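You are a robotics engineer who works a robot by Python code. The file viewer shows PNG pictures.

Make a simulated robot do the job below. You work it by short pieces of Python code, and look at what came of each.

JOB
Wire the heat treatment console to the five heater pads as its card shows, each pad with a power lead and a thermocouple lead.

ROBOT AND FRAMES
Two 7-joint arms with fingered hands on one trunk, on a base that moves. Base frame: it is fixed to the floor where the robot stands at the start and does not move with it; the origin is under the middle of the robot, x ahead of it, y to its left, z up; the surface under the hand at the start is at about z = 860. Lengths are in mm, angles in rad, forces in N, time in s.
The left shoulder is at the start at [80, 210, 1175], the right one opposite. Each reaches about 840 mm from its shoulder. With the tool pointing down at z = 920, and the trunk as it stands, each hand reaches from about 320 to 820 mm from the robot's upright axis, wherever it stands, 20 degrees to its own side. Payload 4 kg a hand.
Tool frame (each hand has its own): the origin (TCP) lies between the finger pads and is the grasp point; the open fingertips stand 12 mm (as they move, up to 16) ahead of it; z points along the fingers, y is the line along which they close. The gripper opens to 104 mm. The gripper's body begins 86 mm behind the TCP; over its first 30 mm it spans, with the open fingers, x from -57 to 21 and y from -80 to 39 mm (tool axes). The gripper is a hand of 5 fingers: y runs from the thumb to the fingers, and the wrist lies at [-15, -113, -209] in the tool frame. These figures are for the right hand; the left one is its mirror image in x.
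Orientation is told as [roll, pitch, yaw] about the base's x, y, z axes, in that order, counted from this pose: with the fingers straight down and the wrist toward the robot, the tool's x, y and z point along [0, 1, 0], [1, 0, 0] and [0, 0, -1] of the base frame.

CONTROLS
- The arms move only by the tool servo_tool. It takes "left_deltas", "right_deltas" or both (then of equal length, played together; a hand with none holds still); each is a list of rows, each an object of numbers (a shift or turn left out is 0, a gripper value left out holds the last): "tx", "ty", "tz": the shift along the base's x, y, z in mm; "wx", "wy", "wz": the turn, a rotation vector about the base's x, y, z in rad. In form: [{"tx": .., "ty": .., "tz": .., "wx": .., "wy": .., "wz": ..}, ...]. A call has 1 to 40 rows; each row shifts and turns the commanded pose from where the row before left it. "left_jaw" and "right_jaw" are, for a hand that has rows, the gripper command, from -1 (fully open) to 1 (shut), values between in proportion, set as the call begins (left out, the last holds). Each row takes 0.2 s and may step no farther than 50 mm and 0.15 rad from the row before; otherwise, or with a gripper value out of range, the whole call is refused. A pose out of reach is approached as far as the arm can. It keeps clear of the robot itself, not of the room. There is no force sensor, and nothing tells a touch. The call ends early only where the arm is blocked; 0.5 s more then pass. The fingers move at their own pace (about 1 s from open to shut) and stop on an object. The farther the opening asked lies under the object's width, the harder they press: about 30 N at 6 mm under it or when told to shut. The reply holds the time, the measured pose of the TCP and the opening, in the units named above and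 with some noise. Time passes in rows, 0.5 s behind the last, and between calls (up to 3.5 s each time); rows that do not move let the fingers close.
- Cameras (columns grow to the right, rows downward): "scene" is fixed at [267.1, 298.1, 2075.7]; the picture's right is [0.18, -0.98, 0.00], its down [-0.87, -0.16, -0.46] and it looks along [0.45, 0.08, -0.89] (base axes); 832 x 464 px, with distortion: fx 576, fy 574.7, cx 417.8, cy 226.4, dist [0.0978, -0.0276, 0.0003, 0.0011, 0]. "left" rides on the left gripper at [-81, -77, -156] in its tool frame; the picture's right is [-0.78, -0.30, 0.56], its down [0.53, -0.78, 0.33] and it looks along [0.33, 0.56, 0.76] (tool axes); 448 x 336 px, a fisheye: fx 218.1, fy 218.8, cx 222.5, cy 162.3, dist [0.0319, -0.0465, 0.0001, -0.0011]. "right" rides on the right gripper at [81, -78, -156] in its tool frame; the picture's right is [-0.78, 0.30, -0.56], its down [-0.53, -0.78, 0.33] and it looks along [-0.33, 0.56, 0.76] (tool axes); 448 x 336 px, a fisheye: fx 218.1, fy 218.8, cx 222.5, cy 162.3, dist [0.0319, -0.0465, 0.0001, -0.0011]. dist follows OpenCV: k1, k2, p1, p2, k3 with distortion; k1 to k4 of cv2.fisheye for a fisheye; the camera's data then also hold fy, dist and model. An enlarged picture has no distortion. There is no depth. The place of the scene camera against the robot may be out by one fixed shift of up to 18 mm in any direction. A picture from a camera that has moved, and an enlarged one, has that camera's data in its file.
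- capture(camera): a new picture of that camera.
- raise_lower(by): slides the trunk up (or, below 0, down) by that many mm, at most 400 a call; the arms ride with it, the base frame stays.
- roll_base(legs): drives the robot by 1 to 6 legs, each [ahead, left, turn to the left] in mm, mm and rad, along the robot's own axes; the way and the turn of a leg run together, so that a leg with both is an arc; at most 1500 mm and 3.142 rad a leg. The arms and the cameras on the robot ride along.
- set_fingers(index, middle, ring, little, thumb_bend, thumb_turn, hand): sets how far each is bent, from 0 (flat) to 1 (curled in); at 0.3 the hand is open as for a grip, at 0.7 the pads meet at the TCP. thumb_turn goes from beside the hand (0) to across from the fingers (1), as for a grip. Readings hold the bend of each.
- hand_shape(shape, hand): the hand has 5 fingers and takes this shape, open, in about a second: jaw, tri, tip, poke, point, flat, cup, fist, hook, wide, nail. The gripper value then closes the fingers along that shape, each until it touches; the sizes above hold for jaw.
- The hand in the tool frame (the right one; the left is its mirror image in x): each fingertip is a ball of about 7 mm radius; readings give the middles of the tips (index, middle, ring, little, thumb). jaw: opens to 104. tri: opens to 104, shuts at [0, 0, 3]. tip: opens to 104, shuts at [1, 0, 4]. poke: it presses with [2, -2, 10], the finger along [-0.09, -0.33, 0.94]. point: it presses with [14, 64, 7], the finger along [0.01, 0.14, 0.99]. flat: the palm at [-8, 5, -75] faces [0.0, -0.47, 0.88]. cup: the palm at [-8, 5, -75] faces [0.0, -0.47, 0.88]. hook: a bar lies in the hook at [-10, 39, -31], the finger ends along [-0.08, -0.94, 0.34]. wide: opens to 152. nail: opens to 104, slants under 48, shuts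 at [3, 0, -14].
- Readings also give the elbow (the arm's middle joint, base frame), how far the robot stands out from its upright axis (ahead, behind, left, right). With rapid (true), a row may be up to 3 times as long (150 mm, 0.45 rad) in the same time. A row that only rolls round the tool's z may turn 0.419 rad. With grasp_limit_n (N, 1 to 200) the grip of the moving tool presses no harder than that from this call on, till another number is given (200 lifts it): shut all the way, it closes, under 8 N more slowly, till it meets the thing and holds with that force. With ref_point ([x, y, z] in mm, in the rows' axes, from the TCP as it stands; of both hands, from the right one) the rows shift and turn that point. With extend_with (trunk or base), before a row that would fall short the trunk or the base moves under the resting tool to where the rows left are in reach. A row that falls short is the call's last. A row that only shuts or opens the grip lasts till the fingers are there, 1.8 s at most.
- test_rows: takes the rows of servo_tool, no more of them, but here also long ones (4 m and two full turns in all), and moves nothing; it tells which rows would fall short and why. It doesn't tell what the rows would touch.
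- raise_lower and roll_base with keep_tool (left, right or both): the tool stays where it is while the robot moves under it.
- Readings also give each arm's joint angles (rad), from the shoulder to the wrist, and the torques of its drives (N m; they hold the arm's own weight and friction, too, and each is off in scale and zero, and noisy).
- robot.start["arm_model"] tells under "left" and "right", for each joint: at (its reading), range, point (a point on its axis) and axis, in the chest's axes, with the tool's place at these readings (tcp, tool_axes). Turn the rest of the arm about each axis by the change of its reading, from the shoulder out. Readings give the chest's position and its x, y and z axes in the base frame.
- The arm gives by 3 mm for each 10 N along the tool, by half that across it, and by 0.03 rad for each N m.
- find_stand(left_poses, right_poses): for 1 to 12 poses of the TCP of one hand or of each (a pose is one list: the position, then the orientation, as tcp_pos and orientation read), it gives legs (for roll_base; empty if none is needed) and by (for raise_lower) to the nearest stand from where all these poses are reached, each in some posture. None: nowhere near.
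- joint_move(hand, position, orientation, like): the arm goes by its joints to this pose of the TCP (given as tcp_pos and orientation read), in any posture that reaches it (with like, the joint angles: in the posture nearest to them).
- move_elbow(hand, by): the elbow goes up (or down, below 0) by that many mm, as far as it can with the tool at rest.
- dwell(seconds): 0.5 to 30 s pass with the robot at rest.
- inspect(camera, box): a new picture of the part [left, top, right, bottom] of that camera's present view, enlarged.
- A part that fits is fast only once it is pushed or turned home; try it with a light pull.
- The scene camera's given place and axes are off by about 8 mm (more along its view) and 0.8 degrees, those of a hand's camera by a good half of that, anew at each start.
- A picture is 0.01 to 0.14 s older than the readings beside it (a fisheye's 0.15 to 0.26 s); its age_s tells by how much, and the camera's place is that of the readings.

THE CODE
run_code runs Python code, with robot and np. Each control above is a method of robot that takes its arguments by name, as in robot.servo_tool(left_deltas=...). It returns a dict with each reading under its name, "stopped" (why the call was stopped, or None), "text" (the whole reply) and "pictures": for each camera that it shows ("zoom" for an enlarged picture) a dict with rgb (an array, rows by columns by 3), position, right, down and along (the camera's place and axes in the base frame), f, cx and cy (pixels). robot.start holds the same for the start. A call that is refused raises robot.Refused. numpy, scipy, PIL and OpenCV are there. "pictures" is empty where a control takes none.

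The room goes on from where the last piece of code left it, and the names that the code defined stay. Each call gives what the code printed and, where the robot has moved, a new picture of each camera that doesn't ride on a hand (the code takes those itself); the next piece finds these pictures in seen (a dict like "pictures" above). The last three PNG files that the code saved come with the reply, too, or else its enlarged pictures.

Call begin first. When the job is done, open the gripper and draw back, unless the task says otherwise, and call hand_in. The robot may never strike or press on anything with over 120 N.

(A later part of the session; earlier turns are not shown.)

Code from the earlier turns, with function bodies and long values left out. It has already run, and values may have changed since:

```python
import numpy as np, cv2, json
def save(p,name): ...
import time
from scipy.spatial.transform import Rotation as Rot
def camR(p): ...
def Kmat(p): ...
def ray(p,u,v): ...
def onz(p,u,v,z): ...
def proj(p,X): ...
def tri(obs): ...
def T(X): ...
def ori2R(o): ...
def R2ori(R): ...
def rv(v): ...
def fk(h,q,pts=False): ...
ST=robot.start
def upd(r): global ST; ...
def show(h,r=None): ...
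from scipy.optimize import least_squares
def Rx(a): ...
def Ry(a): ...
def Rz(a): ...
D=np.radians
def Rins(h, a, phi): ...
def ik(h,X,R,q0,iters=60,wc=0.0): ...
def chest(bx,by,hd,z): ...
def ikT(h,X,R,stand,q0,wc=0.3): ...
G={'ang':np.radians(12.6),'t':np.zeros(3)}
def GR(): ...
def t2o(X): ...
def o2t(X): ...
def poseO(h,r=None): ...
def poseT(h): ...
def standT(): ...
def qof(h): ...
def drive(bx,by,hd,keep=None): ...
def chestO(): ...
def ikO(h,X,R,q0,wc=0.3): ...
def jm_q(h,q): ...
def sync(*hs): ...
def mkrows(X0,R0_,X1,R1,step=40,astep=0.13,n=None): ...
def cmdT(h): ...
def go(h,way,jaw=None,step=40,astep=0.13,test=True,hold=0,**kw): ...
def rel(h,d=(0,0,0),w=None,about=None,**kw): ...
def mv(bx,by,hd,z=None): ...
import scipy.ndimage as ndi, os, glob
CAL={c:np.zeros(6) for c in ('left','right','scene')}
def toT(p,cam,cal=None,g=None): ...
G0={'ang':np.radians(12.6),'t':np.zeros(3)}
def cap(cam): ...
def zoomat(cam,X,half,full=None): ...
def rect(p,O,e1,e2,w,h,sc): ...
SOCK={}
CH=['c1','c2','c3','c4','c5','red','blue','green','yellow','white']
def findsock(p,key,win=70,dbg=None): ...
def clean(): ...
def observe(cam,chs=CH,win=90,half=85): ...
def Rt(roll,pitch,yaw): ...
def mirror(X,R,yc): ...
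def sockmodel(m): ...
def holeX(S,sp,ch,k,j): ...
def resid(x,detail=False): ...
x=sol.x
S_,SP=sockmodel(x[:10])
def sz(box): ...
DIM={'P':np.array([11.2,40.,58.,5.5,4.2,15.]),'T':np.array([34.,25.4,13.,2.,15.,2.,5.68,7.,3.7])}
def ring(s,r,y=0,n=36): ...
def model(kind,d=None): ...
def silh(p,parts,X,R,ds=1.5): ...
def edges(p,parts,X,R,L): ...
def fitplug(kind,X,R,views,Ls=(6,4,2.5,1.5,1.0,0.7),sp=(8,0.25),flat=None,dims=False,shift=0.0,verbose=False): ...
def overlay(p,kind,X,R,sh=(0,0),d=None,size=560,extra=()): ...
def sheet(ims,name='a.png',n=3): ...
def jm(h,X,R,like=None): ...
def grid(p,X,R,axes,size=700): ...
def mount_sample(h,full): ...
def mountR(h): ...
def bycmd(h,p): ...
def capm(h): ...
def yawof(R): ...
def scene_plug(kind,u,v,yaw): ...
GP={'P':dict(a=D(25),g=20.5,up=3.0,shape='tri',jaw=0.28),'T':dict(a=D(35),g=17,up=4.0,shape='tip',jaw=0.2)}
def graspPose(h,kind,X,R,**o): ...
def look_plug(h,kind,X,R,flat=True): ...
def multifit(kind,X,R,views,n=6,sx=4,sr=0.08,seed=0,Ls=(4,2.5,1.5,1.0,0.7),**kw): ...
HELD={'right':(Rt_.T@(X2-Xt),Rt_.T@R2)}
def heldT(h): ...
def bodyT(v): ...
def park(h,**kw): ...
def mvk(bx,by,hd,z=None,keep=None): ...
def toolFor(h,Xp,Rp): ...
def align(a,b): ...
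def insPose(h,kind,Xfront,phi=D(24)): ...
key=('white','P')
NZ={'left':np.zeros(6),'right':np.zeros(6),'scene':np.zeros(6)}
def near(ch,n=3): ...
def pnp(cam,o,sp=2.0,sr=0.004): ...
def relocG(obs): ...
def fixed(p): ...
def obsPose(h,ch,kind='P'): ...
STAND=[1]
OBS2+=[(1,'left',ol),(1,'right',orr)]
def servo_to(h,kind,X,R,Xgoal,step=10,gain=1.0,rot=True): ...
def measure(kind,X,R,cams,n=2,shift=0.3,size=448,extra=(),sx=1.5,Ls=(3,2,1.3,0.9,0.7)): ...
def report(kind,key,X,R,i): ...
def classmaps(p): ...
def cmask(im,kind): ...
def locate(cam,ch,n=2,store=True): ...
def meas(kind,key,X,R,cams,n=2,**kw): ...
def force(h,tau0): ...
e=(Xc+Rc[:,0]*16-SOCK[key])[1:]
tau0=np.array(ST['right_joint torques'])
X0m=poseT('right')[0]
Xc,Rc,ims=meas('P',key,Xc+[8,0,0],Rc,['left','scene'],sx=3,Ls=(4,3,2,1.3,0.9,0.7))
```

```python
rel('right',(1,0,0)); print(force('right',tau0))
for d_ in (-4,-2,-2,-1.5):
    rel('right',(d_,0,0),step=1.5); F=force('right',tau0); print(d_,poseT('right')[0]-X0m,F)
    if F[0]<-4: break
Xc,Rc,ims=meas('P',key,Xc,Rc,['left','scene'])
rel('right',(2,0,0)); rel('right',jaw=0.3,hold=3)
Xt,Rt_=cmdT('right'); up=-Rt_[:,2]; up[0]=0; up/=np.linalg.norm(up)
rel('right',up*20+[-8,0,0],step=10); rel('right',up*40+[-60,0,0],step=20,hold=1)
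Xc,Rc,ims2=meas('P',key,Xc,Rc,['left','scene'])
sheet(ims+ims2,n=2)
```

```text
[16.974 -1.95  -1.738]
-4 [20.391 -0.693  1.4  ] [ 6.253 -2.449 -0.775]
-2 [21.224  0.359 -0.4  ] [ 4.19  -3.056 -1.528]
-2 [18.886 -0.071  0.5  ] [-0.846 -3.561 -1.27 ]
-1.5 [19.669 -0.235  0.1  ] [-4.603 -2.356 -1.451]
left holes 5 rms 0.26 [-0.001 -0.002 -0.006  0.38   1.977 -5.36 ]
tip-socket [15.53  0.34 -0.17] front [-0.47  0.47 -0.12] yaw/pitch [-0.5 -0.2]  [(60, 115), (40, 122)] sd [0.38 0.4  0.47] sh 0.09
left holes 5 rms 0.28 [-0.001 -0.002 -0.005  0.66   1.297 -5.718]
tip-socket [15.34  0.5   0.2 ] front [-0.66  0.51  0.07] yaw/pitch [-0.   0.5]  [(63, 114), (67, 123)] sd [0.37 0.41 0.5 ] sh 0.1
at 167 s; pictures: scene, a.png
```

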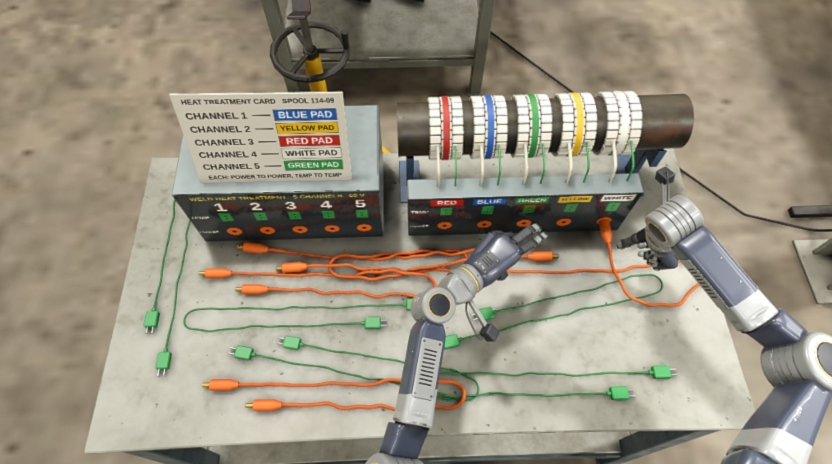

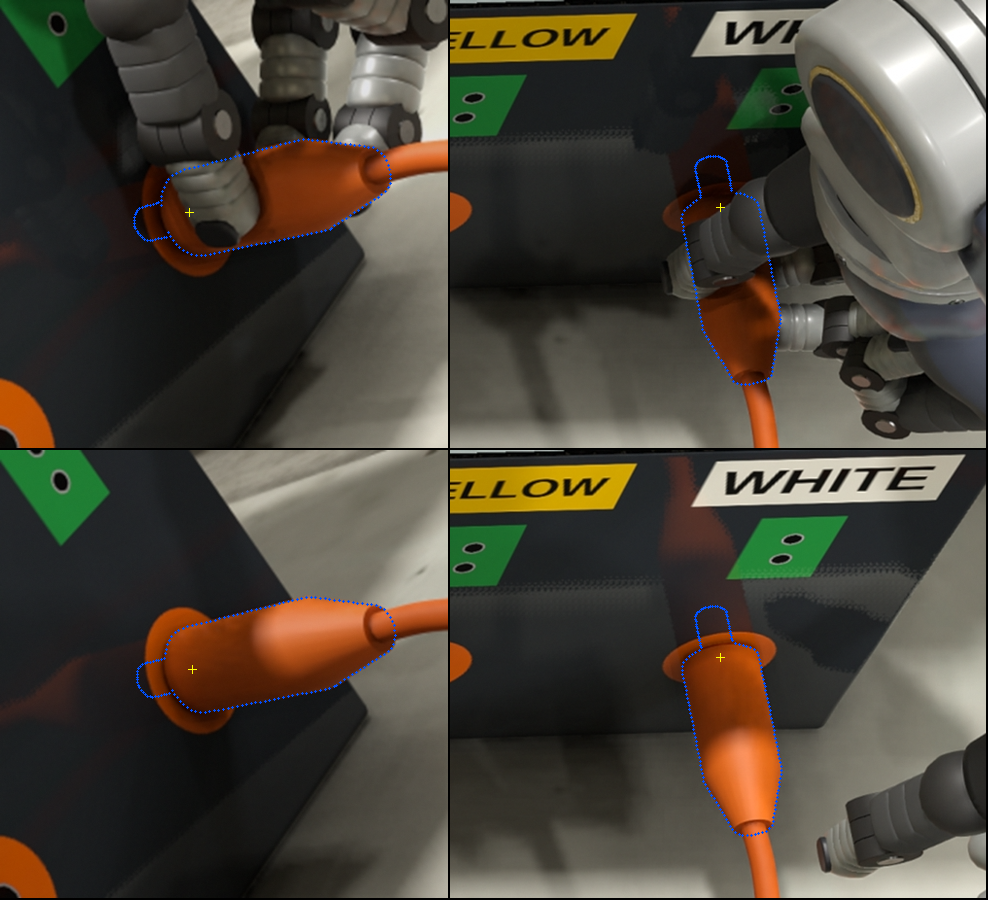

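```python
def addobs(h,chs):
    upd(robot.dwell(seconds=0.5)); capm(h); o=observe(h,chs,win=70,half=80); OBS2.append((STAND[0],h,o)); print(h,len(o),qof(h))
addobs('left',CH[6:]); addobs('right',CH[7:])
go('left',[([720,250,1060],Rt(-0.3,-0.4,-0.2))]); addobs('left',CH[3:8])
go('right',[([760,-130,990],Rins('right',D(20),D(24)))]); addobs('right',CH[6:])
go('right',[([790,-80,1000],Rins('right',D(35),D(90)))]); addobs('right',CH[6:])
go('right',[([760,-60,1000],Rt(0.3,0,0.0))]); addobs('right',CH[5:9])
go('left',[([740,200,1000],Rt(-0.3,0,0.0))]); addobs('left',CH[4:8])
NS=2
def resid2(x,detail=False):
    S,sp=sockmodel(x[:10]); cal={'left':x[10:16],'right':x[16:22],'scene':x[22:28]}; out=[];det=[]; b=28+3*NS
    for vi,(st,cam,o) in enumerate(OBS2):
        g={'ang':x[28+3*st],'t':np.r_[x[29+3*st:31+3*st],0]} if cam!='scene' else G0
        nz=x[b+6*vi:b+6+6*vi]; rr=[]; cache={}
        for ch,k,j,uv,raw in o:
            if 'P' not in cache: p=toT(raw,cam,cal[cam]+nz,g); cache['P']=(p['position'],camR(p))
            c=cache['P'][1]@(holeX(S,sp,ch,k,j)-cache['P'][0]); rr.append((c[:2]/c[2]-(uv-[raw['cx'],raw['cy']])/raw['f'])/0.0004)
        rr=np.array(rr).ravel(); out+=[rr,nz[:3]/(0.002 if cam!='scene' else 1e-5),nz[3:]/(1.0 if cam!='scene' else 1e-3)]; det.append(np.sqrt((rr**2).mean()) if len(rr) else 0)
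    for c in cal: out+=[cal[c][:3]/0.015,cal[c][3:]/(6 if c!='scene' else 15)]
    return det if detail else np.concatenate(out)
x0=np.r_[x[:10],CAL['left'],CAL['right'],CAL['scene'],x[10:13],G['ang'],G['t'][:2],np.zeros(6*len(OBS2))]
sc_=np.r_[1,1,1,1,1,1,.002,1,1,1,np.tile([.002]*3+[1]*3,3),np.tile([.002,1,1],NS),np.tile([.002]*3+[1]*3,len(OBS2))]
t0=time.time(); sol=least_squares(resid2,x0,x_scale=sc_,loss='soft_l1',max_nfev=60); x2=sol.x; sd=np.sqrt(np.diag(np.linalg.inv(sol.jac.T@sol.jac)))
print(time.time()-t0,sol.status,x2[:10],sd[:10]); print(x2[10:28].reshape(3,6)*[1000,1000,1000,1,1,1],sd[10:28].reshape(3,6)); print(x2[28:34]); print(np.round(resid2(x2,True),2)); print(x2[34:].reshape(-1,6)*[1000,1000,1000,1,1,1])
clean(); save(cap('right'),'a.png')
```

```text
left 9 [-0.11   1.091 -0.744  0.827  1.84  -0.738 -1.169]
right 0 [ 1.054  1.443 -1.253  1.3    1.049 -1.817  2.227]
left 8 [ 0.562  1.267 -0.991  1.297  1.464 -0.983 -0.084]
right 4 [ 0.93   1.583 -1.382  1.667  1.229 -1.862  2.827]
right 9 [ 1.309  0.916 -1.175  1.812  1.225 -1.148  2.833]
right 9 [ 1.077  1.531 -1.412  1.827  1.056 -1.246  1.316]
left 11 [ 0.307  1.398 -1.147  1.101  1.278 -1.152  0.377]
24.764892101287842 2 [ 72.027 910.562 975.564  11.204 931.989 149.881   0.     90.056 910.587 975.587] [0.137 0.625 0.592 0.032 0.176 0.853 0.001 0.165 0.615 0.585]
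[[-1.424 -7.189 -5.201  1.957 -4.959 -5.383]
 [ 9.152  2.426 -3.086 -5.979 -4.297 -0.964]
 [ 9.832  7.574 -2.03  -8.34   7.854  7.295]] [[0.001 0.001 0.001 0.762 0.686 0.73 ]
 [0.001 0.001 0.001 0.599 0.536 0.686]
 [0.003 0.002 0.001 2.708 4.226 2.233]]
[  0.219   3.941 -12.418   0.211   1.595 -10.438]
[0.1  0.28 0.32 0.42 0.17 0.31 0.67 0.23 0.31 0.34 0.44 0.26 0.37 0.36 0.04 0.28 0.   0.1  0.09 0.38 0.15 0.23]
[[ 0.     0.    -0.    -0.     0.     0.   ]
 [ 0.13  -0.174  1.392  0.088 -0.239 -0.435]
 [ 0.45  -1.604  0.854 -0.304 -1.021  0.446]
 [-0.231 -0.605 -0.013  0.555  0.365  0.109]
 [ 0.239  0.806  0.221 -0.108  0.245  0.206]
 [-0.205 -0.206 -1.205 -0.502 -0.331  0.389]
 [ 0.746  0.242  0.347 -0.302 -0.469  0.365]
 [ 0.291  0.147  0.296  0.077  0.015 -0.014]
 [-0.206  0.643 -0.086  0.643  0.227 -1.028]
 [-0.562  1.206 -0.703 -0.251 -0.076  0.106]
 [-0.3   -0.395  0.036 -0.216 -0.062 -1.05 ]
 [-1.196 -1.454 -1.121  0.067  0.292 -0.204]
 [-0.33  -0.825  0.157  0.046  0.481 -0.014]
 [-0.17   3.725  0.337  1.114  0.661  0.507]
 [ 0.589  0.379 -0.098  0.15  -0.362  0.398]
 [ 0.635 -1.845 -1.653 -0.186 -0.184 -0.58 ]
 [-0.    -0.    -0.     0.     0.     0.   ]
 [ 0.001 -0.027 -1.485 -0.219  0.13  -0.325]
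 [ 0.378 -0.141  0.083  0.056 -0.292 -0.163]
 [-0.013  1.193  1.192 -0.14   0.592  0.096]
 [ 0.873 -0.262  0.19  -0.212 -0.001 -0.307]
 [-1.17   0.312  0.621  0.015 -0.312  1.133]]
at 182 s; pictures: scene, a.png
```

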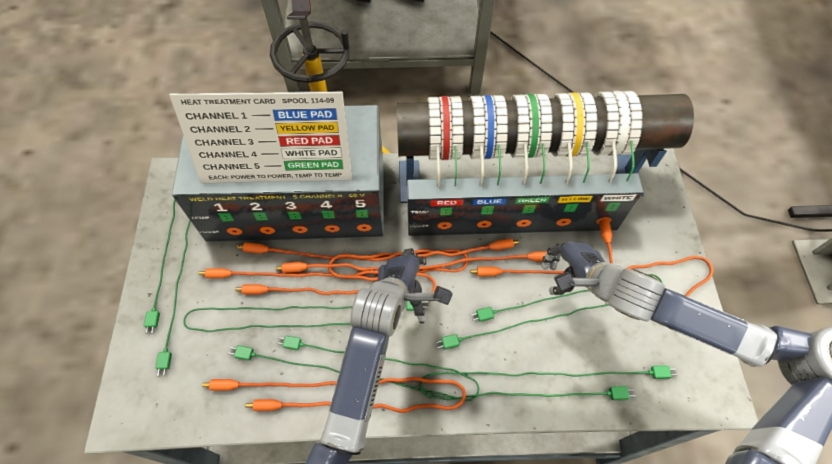

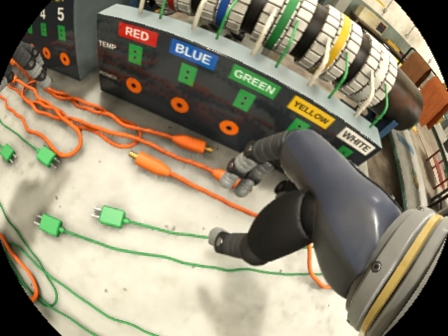

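```python
S_,SP=sockmodel([72,910.58,975.58,11.2,932,149.85,0,90,910.58,975.58]); SOCK.update(S_)
CAL.update(left=x2[10:16].copy(),right=x2[16:22].copy(),scene=x2[22:28].copy()); G['ang']=x2[31]; G['t']=np.r_[x2[32:34],0]
ZT=860.6; ZP={'P':ZT+11.0,'T':ZT+6.5}; DIM['P']=np.array([11,38,55,5.5,4.5,16.]); DIM['T']=np.array([34,25,13,2.,14.,2.,5.6,8.,4.])
for c in NZ: NZ[c]=np.zeros(6)
o=observe('scene',win=50); nz,r=pnp('scene',o,sp=3); print(len(o),nz,r); CAL['scene']=CAL['scene']+nz
OTH={'left':'right','right':'left'}; SG={'right':1,'left':-1}
GP['P'].update(a=D(19),g=22,up=0.6)
def hover(h,kind,X,R,**o):
    gp=dict(GP[kind]); gp.update(o)
    if ST[h+'_shape']!=gp['shape']: upd(robot.hand_shape(shape=gp['shape'],hand=h))
    Xg,Rg=graspPose(h,kind,X,R,**o); Xc,_=cmdT(h)
    go(h,[([min(Xg[0],840),Xg[1],max(Xg[2]+110,min(Xc[2],1050))],Rg)],jaw=gp['jaw'],grasp_limit_n=8)
    go(h,[(Xg+[0,0,55],Rg)],step=25,hold=2)
    f=capm(h); z=bycmd(h,zoomat(h,X-R[:,0]*15,55,f))
    X2,R2,i=multifit(kind,X,R,[z],n=5,sx=4,sr=0.03,flat=ZP[kind]); print('hover',X2-X,np.degrees(yawof(R2)-yawof(R)).round(1),i['inl'])
    Xg,Rg=graspPose(h,kind,X2,R2,**o); go(h,[(Xg+[0,0,30],Rg)],step=15,hold=2)
    f=capm(h); z=bycmd(h,zoomat(h,X2-R2[:,0]*15,52,f)); X3,R3,i=fitplug(kind,X2,R2,[z],flat=ZP[kind],Ls=(2.5,1.5,1,0.7)); print('hover2',X3-X2,i['inl'])
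    return X3,R3,overlay(z,kind,X3,R3,size=448)
def inhand(h,kind,X,R,n=4,sx=2,sr=0.05):
    f=capm(h); z=bycmd(h,zoomat(h,X-R[:,0]*12,50,f))
    X2,R2,i=multifit(kind,X,R,[z],n=n,sx=sx,sr=sr,sp=(3,0.12))
    Xt,Rt_=cmdT(h); HELD[h]=(Rt_.T@(X2-Xt),Rt_.T@R2)
    print('in hand',HELD[h][0].round(1),'dir',HELD[h][1][:,0],'tilt %.1f'%np.degrees(np.arcsin(HELD[h][1][2,0])),'moved',(X2-X).round(1),i['inl'],'w',ST[h+'_gripper_width'])
    return overlay(z,kind,X2,R2,size=448)
def grab(h,kind,X,R,force_n=25,**o):
    Xg,Rg=graspPose(h,kind,X,R,**o)
    go(h,[(Xg+[0,0,8],Rg)],step=10); tau0=np.array(ST[h+'_joint torques']); go(h,[(Xg,Rg)],step=4,hold=1); print('down',poseT(h)[0]-Xg,force(h,tau0))
    rel(h,jaw=1.0,hold=4,grasp_limit_n=8); print('w',ST[h+'_gripper_width'],poseT(h)[0]-Xg)
    rel(h,(0,0,16),step=8); rel(h,jaw=1.0,hold=3,grasp_limit_n=force_n); rel(h,(0,0,44),step=22,hold=2)
    print('tips',np.array(ST[h+'_fingertips'])[[0,1,4]].tolist())
    return inhand(h,kind,X+[0,0,58],R)
park('left')
Xp,Rp,im0=scene_plug('P',486,271,90)
rel('right',(0,0,30)); mvk(160,Xp[1]+150,D(25),1160)
Xp,Rp,im1=hover('right','P',Xp,Rp); show('right')
sheet([im0,im1])
```

```text
29 [ 0.    -0.     0.     0.036  0.17   0.221] 0.078349299377767
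scene plug [833.218  80.495 871.556] 88.9785723292104 [(130, 136)]
stand [ 154.337  229.664    0.44  1160.6  ]
hover [-0.745 -3.889 -0.037] -0.0 [(102, 135)]
hover2 [ 0.811 -1.37  -0.153] [(98, 134)]
right tcp [803.0, 220.0, 902.3] ori [0.33, 0.006, 0.194] w 37.1 q [1.428, 1.239, -1.442, 1.484, 1.176, -0.953, 0.599]
at 193 s; pictures: scene, a.png
```

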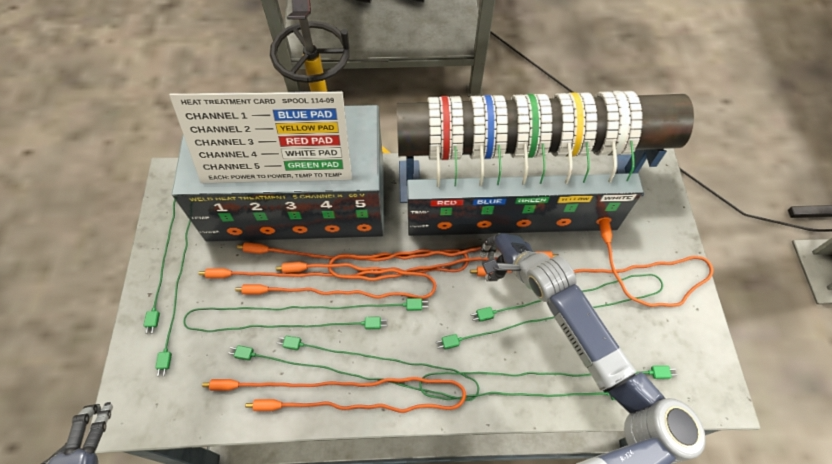

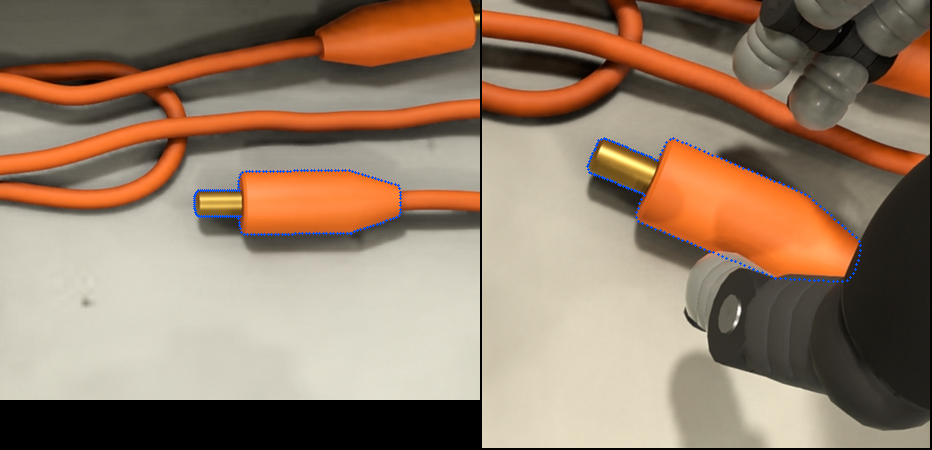

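```python
rel('right',jaw=0.42,hold=2); print(ST['right_gripper_width'],ST['right_fingertips'])
im=grab('right','P',Xp,Rp); sheet([im])
```

```text
31.6 [[8.4, 21.8, 3.6], [-9.2, 21.8, 4.1], [-24.6, -6.8, -54.5], [-36.0, -7.8, -62.6], [0.0, -22.5, 3.4]]
down [ 0.961 -0.431  2.903] [ 1.07   1.25  -5.533]
w 18.7 [ 1.024 -0.137  2.603]
tips [[7.1, 15.2, 4.2], [-8.9, 15.4, 4.1], [0.0, -15.3, 2.7]]
in hand [16.   0.4  9.5] dir [0.951 0.007 0.308] tilt 17.9 moved [ 0.4 -3.8 -1.3] [(88, 134)] w 16.6
at 201 s; pictures: scene, a.png
```

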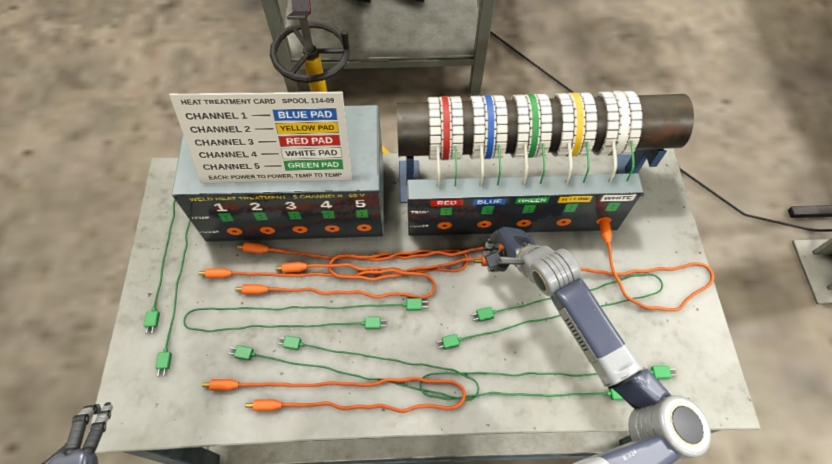

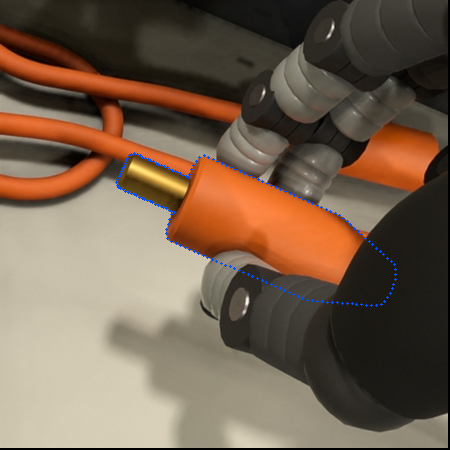

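```python
def to_standoff(h,kind,key,phi=D(24),dy=150,hd=D(25),zt=1160,zc=985,obs=True):
    s=SG[h]; Xc,Rc=cmdT(h)
    go(h,[([min(Xc[0],800),Xc[1],zc],None)],step=25)
    Xi,Ri=insPose(h,kind,SOCK[key]+[-100,0,35 if kind=='P' else 10],phi)
    bx,by,h0,_=standT(); tgt=SOCK[key][1]+s*dy
    mvk(160,tgt,s*hd,zt)
    go(h,[(Xi,Ri)],step=25,astep=0.1,hold=1); show(h)
    if obs: go(OTH[h],[obsPose(OTH[h],key[0])],hold=2)
def first_measure(h,kind,key,cams=None):
    o=OTH[h]; capm(o)
    ol=observe(o,near(key[0],3),win=90); orr=observe(h,near(key[0],2),win=90); relocG([(c,t) for c,t in ((o,ol),(h,orr)) if len(t)>=2])
    NZ[o]=pnp(o,ol,sp=3)[0]
    im=inhand(h,kind,*heldT(h),n=2)
    Xe,Re=heldT(h)
    X,R,i,ims,vs=measure(kind,Xe,Re,cams or [h,o,'scene'],n=3,shift=0.6,sx=2,Ls=(4,2.5,1.5,1,0.7)); report(kind,key,X,R,i); print('vs cmd',(X-Xe).round(1))
    return X,R,ims
key=('c4','P')
to_standoff('right','P',key)
Xc,Rc,ims=first_measure('right','P',key); sheet(ims,'a.png')
lz=fixed(zoomat('left',[930,370,1100],130)); s=zoomat('scene',[930,370,1130],150)
sheet([cv2.resize(lz['rgb'],(896,896))],'b.png'); save(s,'c.png')
```

```text
stand [ 161.035  550.605    0.439 1164.3  ]
right tcp [712.1, 550.9, 949.4] ori [0.317, 0.421, -1.354] w 15.0 q [1.098, 1.356, -1.314, 1.525, 0.972, -1.794, 2.457]
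reloc [ 0.003  1.789 -9.233] [8] cost 8.6
in hand [15.6 -0.8 10.2] dir [ 0.948 -0.052  0.313] tilt 18.2 moved [-0.2  1.5 -0.2] [(83, 133)] w 14.9
tip-socket [-82.99   7.42  35.55] front [-98.96   6.65  34.94] yaw/pitch [2.8 2.2]  [(77, 133), (101, 138), (0, 123)] sd [0.34 0.49 0.56] sh 0.82
vs cmd [ 1.5 -1.9  0.1]
at 213 s; pictures: scene, a.png, b.png, c.png
```

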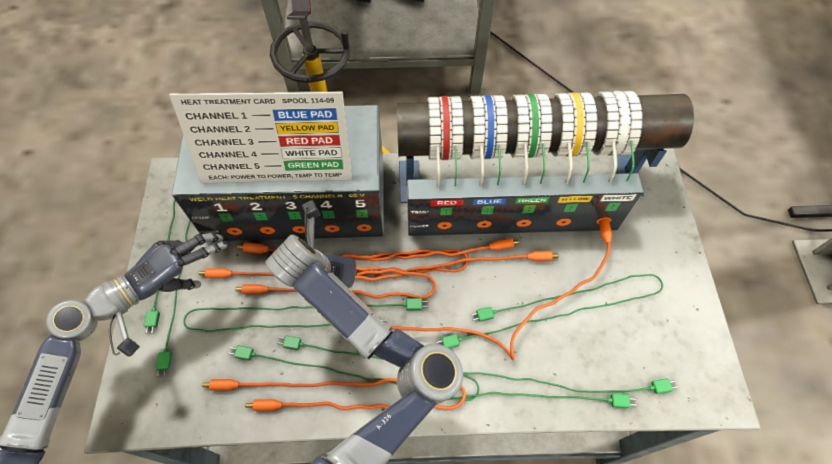

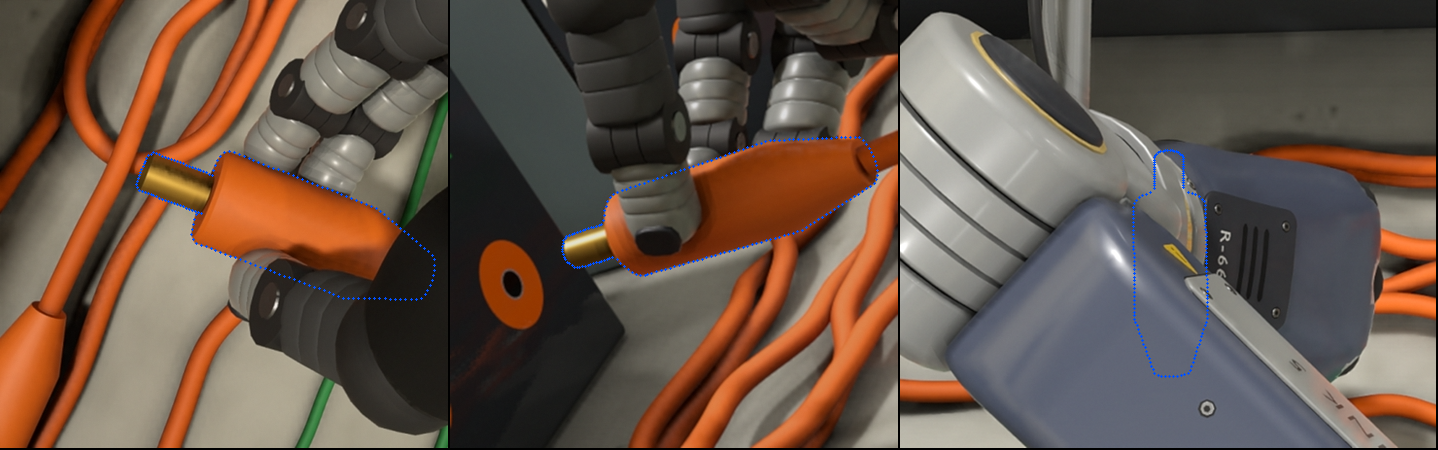

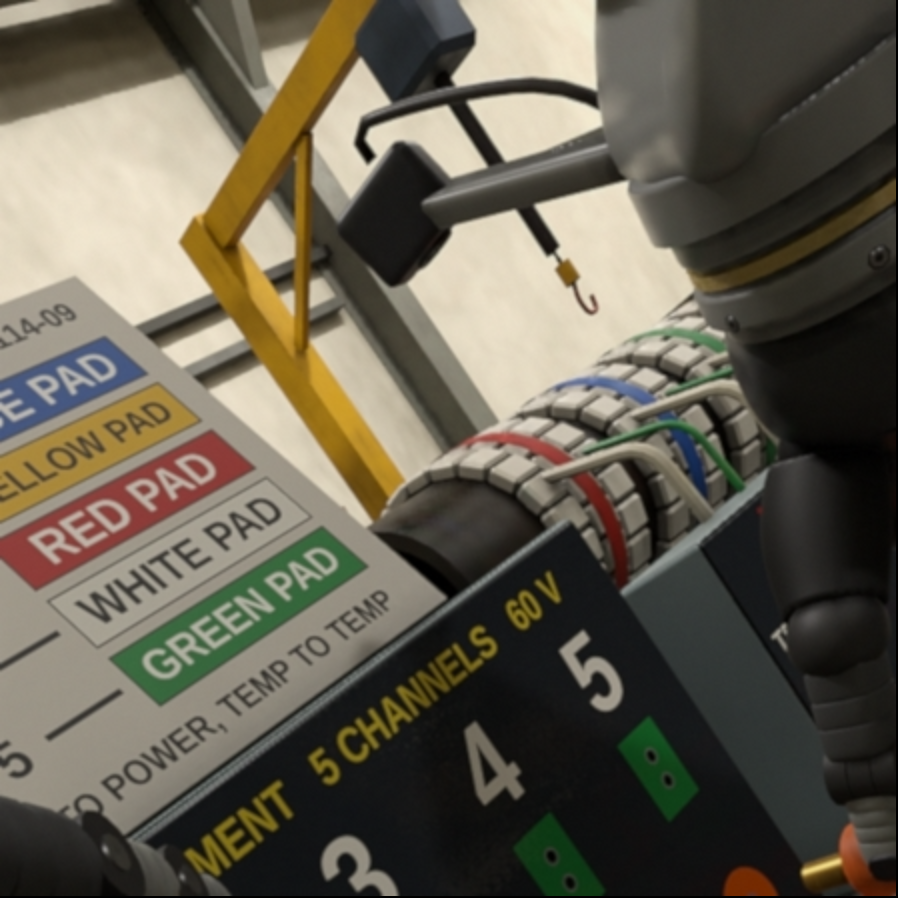

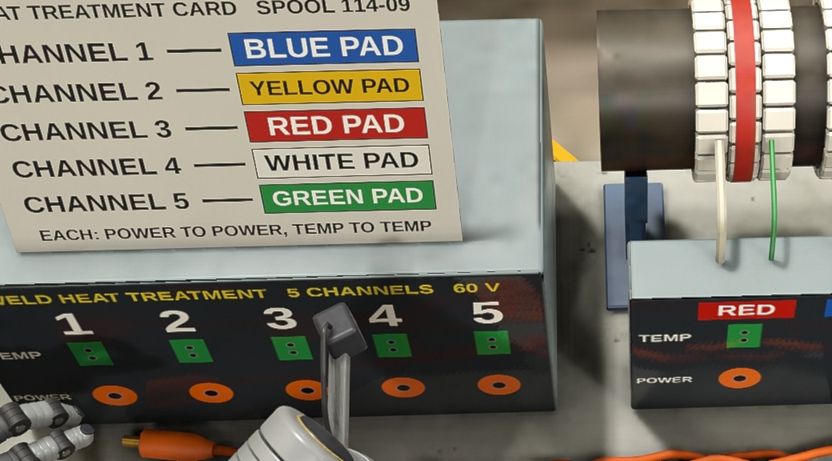

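```python
for nm,a,b in [('greenTR',(434,181),(330,527)),('greenBR',(437,209),(367,566)),('whiteTR',(429,145),(268,478)),('redTR',(425,107),(219,431)),('conTR',(542,272),(569,521)),('camcorner',(343,302),(337,232)),('camcorner2',(313,318),(337,232))]:
    print(nm,*tri([(s,*a),(lz,b[0]/2,b[1]/2)]))
f=cap('right'); print('cam',f['position'],'plug front',Xc)
orr=observe('right',near('c4',2),win=70); print(len(orr))
z=zoomat('right',(SOCK['c4','P']+SOCK['c4','T'])/2,75); dbg=[]; print(findsock(z,('c4','P'),dbg=dbg),findsock(z,('c4','T'),dbg=dbg)); sheet([z['rgb']]+dbg)
```

```text
greenTR [ 973.438  358.393 1120.042] [1.252 1.252]
greenBR [ 966.623  359.499 1099.234] [0.277 0.277]
whiteTR [ 982.761  359.396 1148.613] [0.322 0.322]
redTR [ 991.954  358.358 1175.393] [1.495 1.495]
conTR [ 934.409  291.202 1067.926] [0.218 0.218]
camcorner [ 858.889  407.718 1165.407] [2.147 2.147]
camcorner2 [ 848.767  424.439 1161.263] [0.01 0.01]
cam [ 849.221  407.823 1137.855] plug front [833.042 410.647 945.523]
0
None None
at 213 s; pictures: a.png
```

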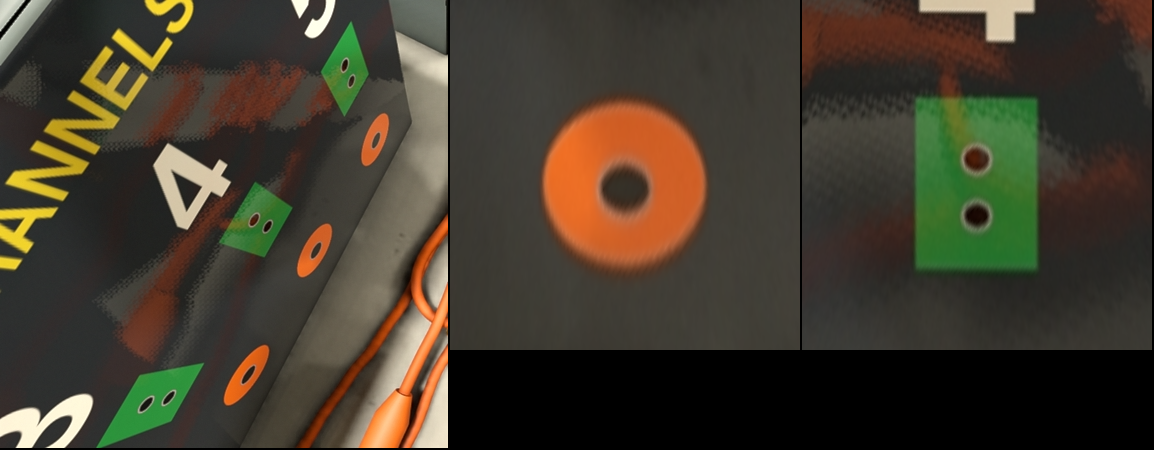

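```python
def findsock(p,key,win=70,dbg=None):
    sc=5; im,X=rect(p,SOCK[key],(0,-1,0),(0,0,-1),win,win,sc)
    if dbg is not None: dbg.append(im)
    m=cmask(im,key[1]); lab,n=ndi.label(m); best=None
    for i in range(1,n+1):
        c=lab==i
        if not 300<c.sum()/sc**2<1200: continue
        fl=ndi.binary_fill_holes(c); ar=fl.sum()/sc**2
        hl,k=ndi.label(fl&~c); hs=[]
        for j in range(1,k+1):
            hm=hl==j; a_=hm.sum()/sc**2
            lo,hi=(50,150) if key[1]=='P' else (15,60)
            if lo<a_<hi:
                pts=X[hm][:,1:]; ev=np.linalg.eigvalsh(np.cov(pts.T))
                if ev[0]/ev[1]>0.7: hs.append((X[hm].mean(0),a_))
        if len(hs)!=(1 if key[1]=='P' else 2):
            hs=[]; ys,xs=np.nonzero(c); hull=cv2.convexHull(np.c_[xs,ys].astype(np.int32)); hm=cv2.fillConvexPoly(np.zeros(c.shape,np.uint8),hull,1)>0
            if hm[0].any() or hm[-1].any() or hm[:,0].any() or hm[:,-1].any(): continue
            P_=X[hm]; cc=P_.mean(0); ext=np.ptp(P_[:,1:],axis=0); a_=hm.sum()/sc**2; inner=X[hm&~c]
            if len(inner)<20 or np.linalg.norm(np.median(inner,0)-cc)>(1.5 if key[1]=='P' else 4): continue
            if key[1]=='P' and abs(ext[0]-32.3)<1.8 and 30<ext[1]<37 and abs(a_/(np.pi/4*ext[0]*ext[1])-1)<0.04 and len(inner)/sc**2<150: hs=[(cc,a_)]
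            if key[1]=='T' and abs(ext[0]-24.3)<1.8 and 32<ext[1]<38 and a_/(ext[0]*ext[1])>0.92 and len(inner)/sc**2<150: hs=[(cc+[0,0,SP/2],a_),(cc-[0,0,SP/2],a_)]
        if hs:
            hs.sort(key=lambda t:-t[0][2]); d=np.linalg.norm(np.mean([t[0] for t in hs],0)-SOCK[key])
            if best is None or d<best[0]: best=(d,hs,ar)
    if best is None: return None
    return [(proj(p,t[0])[0],t[0],t[1]) for t in best[1]]
print(findsock(z,('c4','P')),findsock(z,('c4','T')))
import inspect as _i
src=None
# per-view shift sigmas
_fit=fitplug
def fitplug(kind,X,R,views,Ls=(6,4,2.5,1.5,1.0,0.7),sp=(8,0.25),flat=None,shift=0.0,X0=None,R00=None):
    X0=X.copy() if X0 is None else X0; R00=R.copy() if R00 is None else R00; nv=len(views); sh=np.zeros((nv,2)); parts=model(kind)
    sig=np.repeat(np.maximum([p.get('sig',shift) for p in views],1e-3),2)
    for L in Ls:
        E=[];DD=[]
        for vi,p in enumerate(views):
            classmaps(p); p2=dict(p); ppm=p['f']/((X-p['position'])@p['along']); p2['cx']=p['cx']+sh[vi,0]*ppm; p2['cy']=p['cy']+sh[vi,1]*ppm
            e,n_=edges(p2,parts,X,R,L)
            if p.get('inpanel'): e=[t for t in e if parts[t[0]][0] in 'PT']
            E.append((e,n_))
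            DD.append(None if len(e)<8 else (np.array([parts[k][1][a]*(1-fr)+parts[k][1][b]*fr for k,a,b,fr,*_ in e]),np.array([t[4] for t in e]),np.array([t[5] for t in e]),ppm))
        def res(x,raw=False):
            Xn=X+x[:3]; Rn=rv(x[3:6])@R; out=[]
            for vi,(p,d_) in enumerate(zip(views,DD)):
                if d_ is None: out.append(np.zeros(0)); continue
                uv=proj(p,Xn+d_[0]@Rn.T)+(sh[vi]+x[6+2*vi:8+2*vi])*d_[3]; out.append(((uv-d_[2])*d_[1]).sum(1)/d_[3])
            if raw: return out
            r=np.concatenate(out)/(0.2*L+0.05); r=np.sign(r)*np.sqrt(np.log1p(r*r))*(0.2*L+0.05)/0.3
            pri=[(Xn-X0)/sp[0],Rot.from_matrix(Rn@R00.T).as_rotvec()/sp[1],(sh.ravel()+x[6:])/sig]
            if kind=='P': pri.append([x[3:6]@R[:,0]/0.01])
            if flat is not None: pri+=[[(Xn[2]-flat)/0.3,Rn[2,0]/0.005]]+([[Rn[2,1]/0.005]] if kind=='T' else [])
            return np.concatenate([r]+[np.array(t,float) for t in pri])
        n=6+2*nv; xs=np.ones(n); xs[3:6]=0.03
        so=least_squares(res,np.zeros(n),x_scale=xs,max_nfev=10); xx=so.x; rr=res(xx,True)
        X=X+xx[:3]; R=rv(xx[3:6])@R; sh=sh+xx[6:].reshape(nv,2)
    return X,R,dict(inl=[(int((np.abs(r)<0.35).sum()),e[1]) for r,e in zip(rr,E)],sh=sh,cov=np.linalg.inv(so.jac.T@so.jac)[:6,:6])
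OFF={}
def camview(c,key,Xat,holder,n=2):
    """zoom on Xat with the best camera pose available"""
    z=zoomat(c,Xat,{'scene':70}.get(c,48))
    if z is None: return None
    if c=='scene': z['sig']=0.25; return z
    o=[]
    if z['position'][0]<932-22:
        o=observe(c,near(key[0],n),win=60,half=75)
    if len(o)>=3:
        NZ[c],r=pnp(c,o,sp=2,sr=0.003); v=fixed(z); b=bycmd(c,z); OFF[c]=(v['position']-b['position'],camR(v).T@camR(b)); v['sig']=0.25 if r<1 else 0.6
        if r>1: print(c,'pnp rms',r)
        return v
    v=bycmd(c,z); v['sig']=2.5
    if c in OFF:
        Rc=OFF[c][1]@camR(v).T; v.update(position=v['position']+OFF[c][0],right=Rc[:,0],down=Rc[:,1],along=Rc[:,2]); v['sig']=0.9
    return v
def meas(kind,key,X,R,cams,n=2,sx=1.5,Ls=(3,2,1.3,0.9,0.7),size=448,starts=3):
    vs=[v for v in (camview(c,key,X-R[:,0]*8,None,n) for c in cams) if v is not None]
    for v in vs: v['inpanel']=X[0]+14>932
    X2,R2,i=multifit(kind,X,R,vs,n=starts,sx=sx,sr=0.03,Ls=Ls)
    ex=[SOCK[key]] if kind=='P' else [SOCK[key]+[0,0,SP/2],SOCK[key]-[0,0,SP/2]]
    report(kind,key,X2,R2,i); print('   sig',[(v['cam'],v['sig']) for v in vs])
    return X2,R2,[overlay(v,kind,X2,R2,sh,size=size,extra=ex) for v,sh in zip(vs,i['sh'])]
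Xc,Rc,ims=meas('P',key,Xc,Rc,['right','left'])
Xc,Rc=servo_to('right','P',Xc,Rc,SOCK[key]+[-62,0,3],step=15)
Xc,Rc,ims2=meas('P',key,Xc,Rc,['right','left']); print(OFF)
sheet(ims+ims2,n=2)
```

```text
[(array([315.167, 250.008]), array([932.   , 404.121, 908.474]), np.float64(966.12))] None
tip-socket [-82.22   6.55  35.81] front [-98.18   5.66  35.14] yaw/pitch [3.2 2.4]  [(78, 133), (103, 138)] sd [0.39 0.65 0.35] sh 3.63
   sig [('right', 2.5), ('left', 0.25)]
tip-socket [-46.95   1.1    4.  ] front [-62.95   1.03   4.04] yaw/pitch [ 0.3 -0.1]  [(78, 133), (81, 128)] sd [0.59 0.8  0.45] sh 2.31
   sig [('right', 2.5), ('left', 0.25)]
{'left': (array([-1.388, -1.229, -0.785]), array([[ 1.   , -0.002, -0.003],
       [ 0.002,  1.   ,  0.003],
       [ 0.003, -0.003,  1.   ]]))}
at 214 s; pictures: scene, a.png
```

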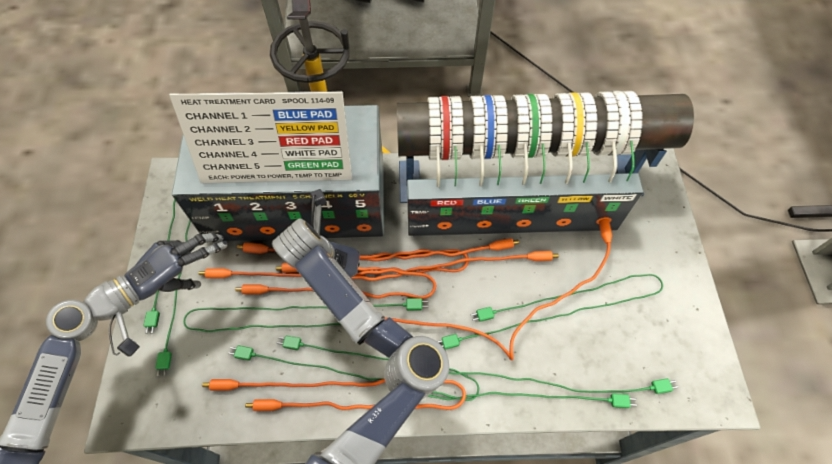

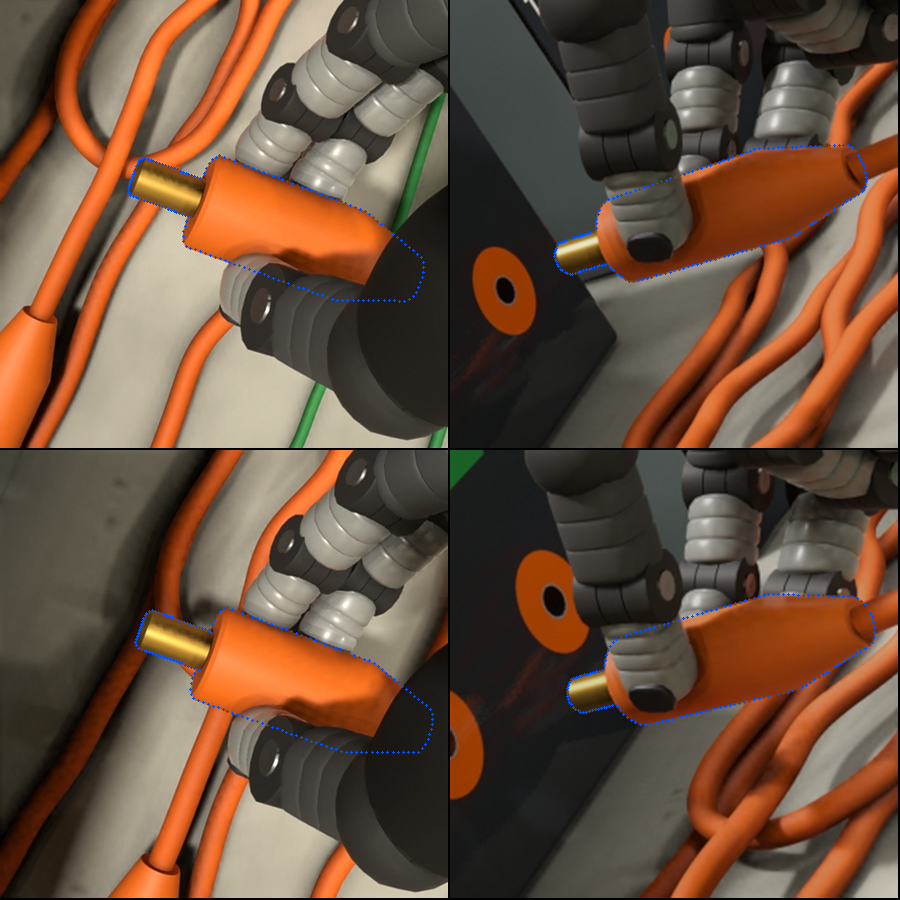

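```python
ims=[]
for ch in ('c4','c5','c3'):
    z=zoomat('right',(SOCK[ch,'P']+SOCK[ch,'T'])/2,75); dbg=[]; print(ch,findsock(z,(ch,'P'),dbg=dbg),findsock(z,(ch,'T'),dbg=dbg)); ims+=[z['rgb']]+dbg
sheet(ims)
```

```text
c4 None [(array([278.903, 199.684]), array([932.   , 403.258, 975.926]), np.float64(31.92)), (array([287.617, 201.802]), array([932.   , 403.219, 964.296]), np.float64(33.44))]
c5 None [(array([279.526, 245.937]), array([932.   , 327.955, 975.247]), np.float64(30.32)), (array([281.719, 262.251]), array([932.   , 327.944, 963.494]), np.float64(36.16))]
c3 None None
at 215 s; pictures: a.png
```

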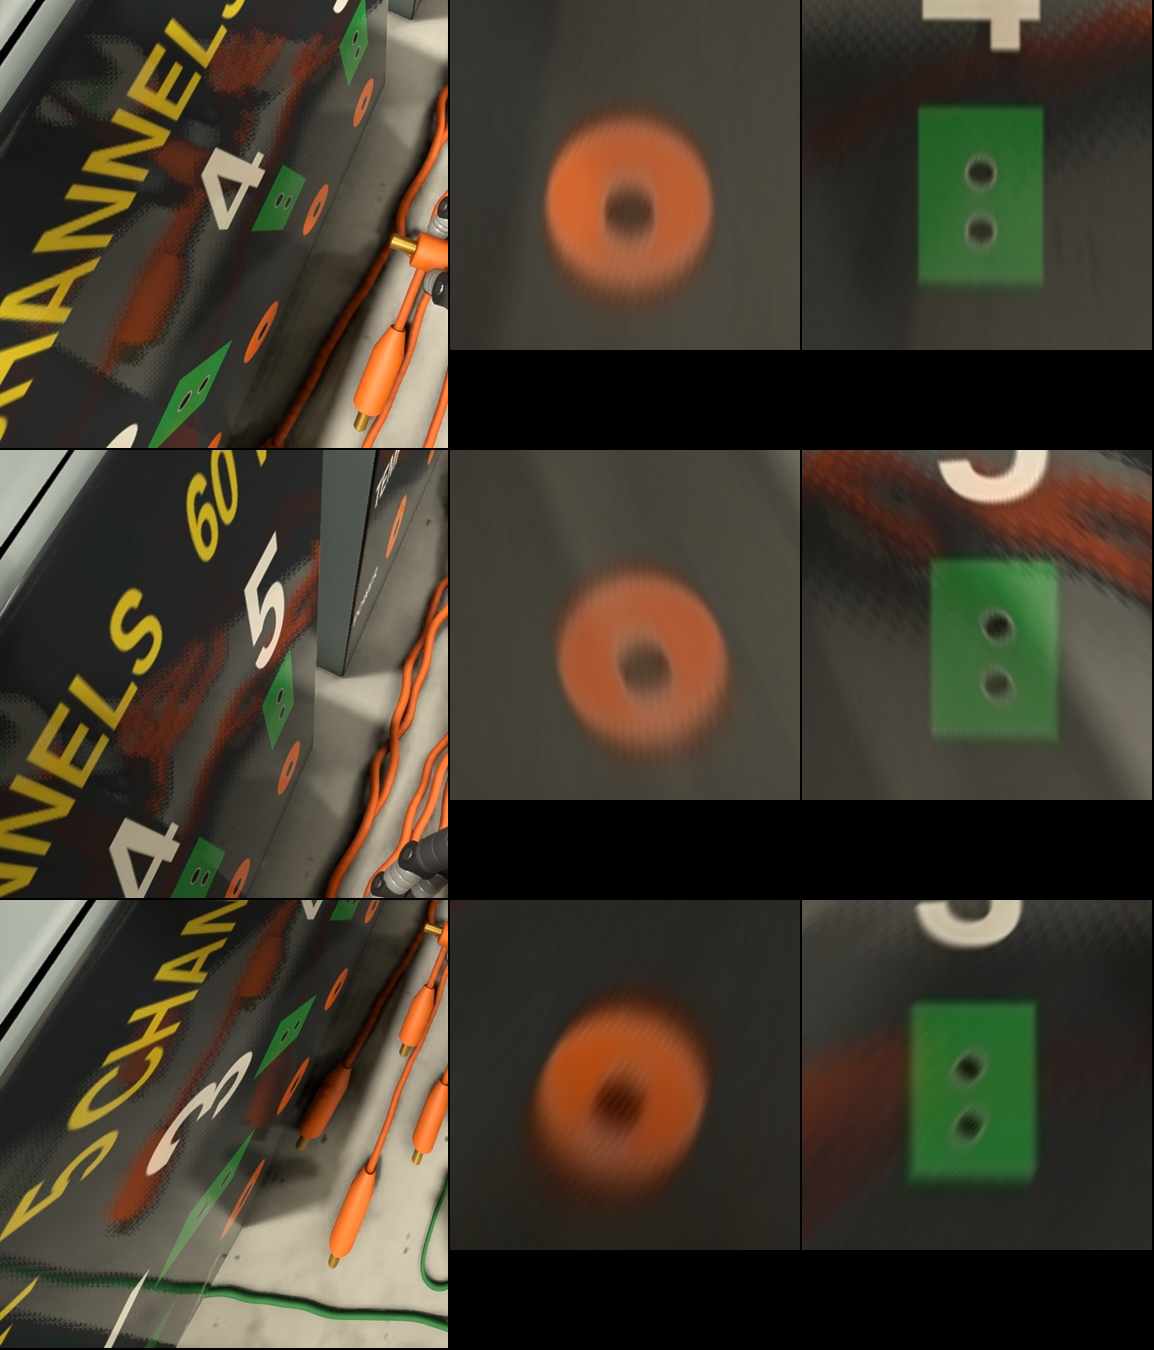

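```python
_fs=findsock
def _tmpl(kind):
    a=(np.arange(211)-105)/5; A,B=np.meshgrid(a,a)
    if kind=='P': t=(np.hypot(A,B)<16.2)&(np.hypot(A,B)>5.4)
    else: t=(abs(A)<12.2)&(abs(B)<17.2)&(np.hypot(A,abs(B)-5.6)>3.1)
    return cv2.GaussianBlur(t.astype(np.float32),(0,0),4)
TM={k:_tmpl(k) for k in 'PT'}
def findsock(p,key,win=70,dbg=None):
    o=_fs(p,key,win,dbg)
    if o is not None: return o
    im,X=rect(p,SOCK[key],(0,-1,0),(0,0,-1),max(win,70),max(win,70),5); im=im.astype(np.float32)
    ft=np.clip(im[...,0]-im[...,1],0,None) if key[1]=='P' else np.clip(im[...,1]-np.maximum(im[...,0],im[...,2]),0,None)
    m=cv2.matchTemplate(ft,TM[key[1]],cv2.TM_CCOEFF_NORMED); _,mx,_,(u,v)=cv2.minMaxLoc(m)
    if mx<0.94 or min(u,v)==0 or u==m.shape[1]-1 or v==m.shape[0]-1: return None
    c=X[v+105,u+105]
    return [(proj(p,t)[0],t,mx) for t in ([c] if key[1]=='P' else [c+[0,0,SP/2],c-[0,0,SP/2]])]
Xc,Rc,ims=meas('P',key,Xc,Rc,['right','left'],n=3); print(OFF['right'][0] if 'right' in OFF else None)
Xc,Rc=servo_to('right','P',Xc,Rc,SOCK[key]+[-20,0,0],step=10)
Xc,Rc,ims2=meas('P',key,Xc,Rc,['right','left'],n=3)
sheet(ims2+[zoomat('left',[960,404,1100],70)['rgb']],n=3)
```

```text
right pnp rms 1.245519787578659
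tip-socket [-46.4    1.25   3.95] front [-62.4    0.91   3.86] yaw/pitch [1.2 0.3]  [(77, 132), (81, 128)] sd [0.36 0.44 0.32] sh 0.36
   sig [('right', 0.6), ('left', 0.25)]
[ 0.249 -2.811 -0.898]
tip-socket [-3.66  0.46 -0.22] front [-19.66   0.6    0.18] yaw/pitch [-0.5 -1.4]  [(15, 133), (68, 117)] sd [0.58 0.61 0.42] sh 0.65
   sig [('right', 0.9), ('left', 0.25)]
at 217 s; pictures: scene, a.png
```

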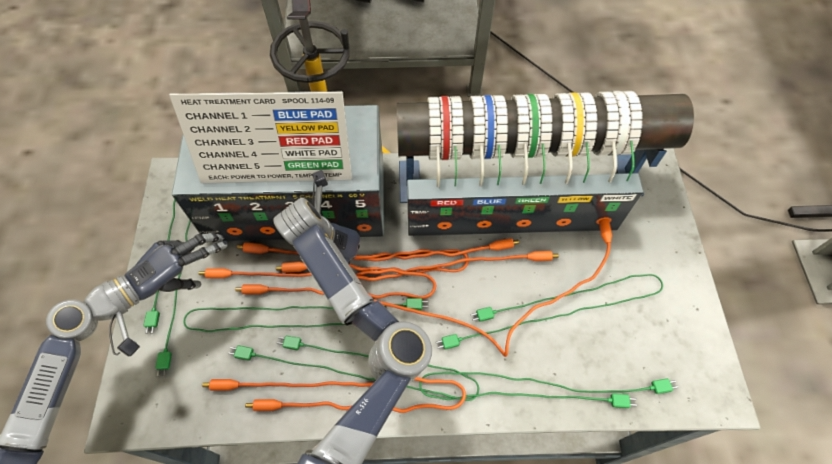

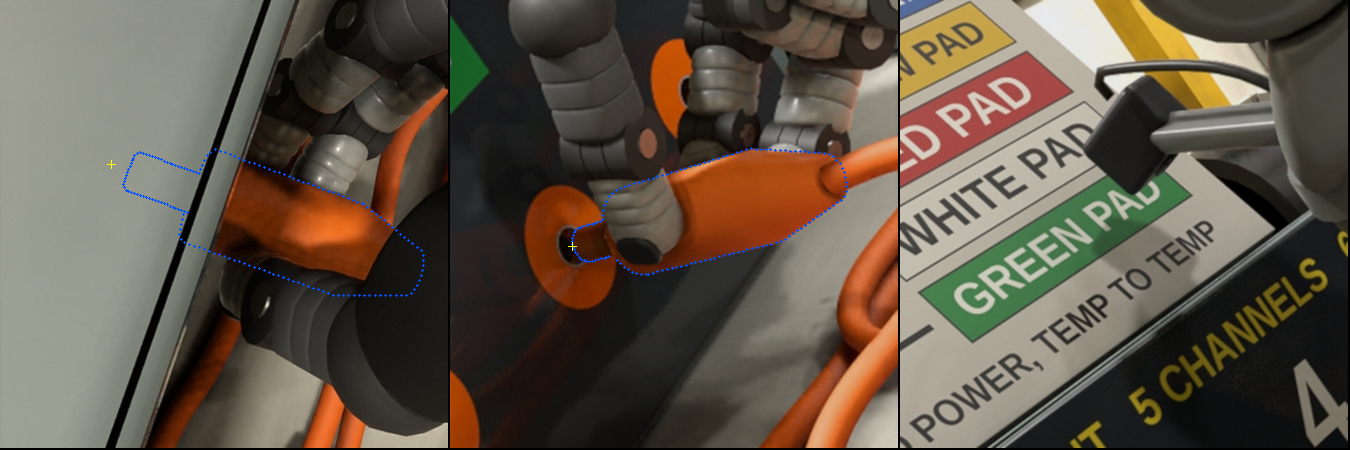

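```python
rel('right',(0,-0.4,0.2),hold=1)
tau0=np.array(ST['right_joint torques']); X0m=poseT('right')[0]
for k in range(5):
    rel('right',(3,0,0),step=1.5); F=force('right',tau0); print(poseT('right')[0]-X0m,F,ST['right_gripper_width'])
    if F[0]>10: break
Xc,Rc,ims=meas('P',key,Xc+[11,0,0],Rc,['left'],n=3,sx=2)
sheet(ims+[zoomat('left',[960,404,1100],70)['rgb']],n=3)
```

```text
[ 2.235 -0.078  1.7  ] [-0.985  0.013  0.593] 15.0
[ 5.62 -0.51  0.8 ] [-1.004  0.332  0.567] 15.0
[ 8.225 -0.772  0.2  ] [ 0.836 -0.934 -1.024] 14.5
[10.106 -2.001  0.8  ] [4.231 0.816 0.29 ] 14.5
[14.175 -2.582  1.   ] [1.523 0.154 2.114] 14.5
tip-socket [6.06 2.69 1.31] front [-9.93  2.23  1.57] yaw/pitch [ 1.7 -0.9]  [(65, 117)] sd [1.09 1.7  0.9 ] sh 0.0
   sig [('left', 0.25)]
at 221 s; pictures: scene, a.png
```

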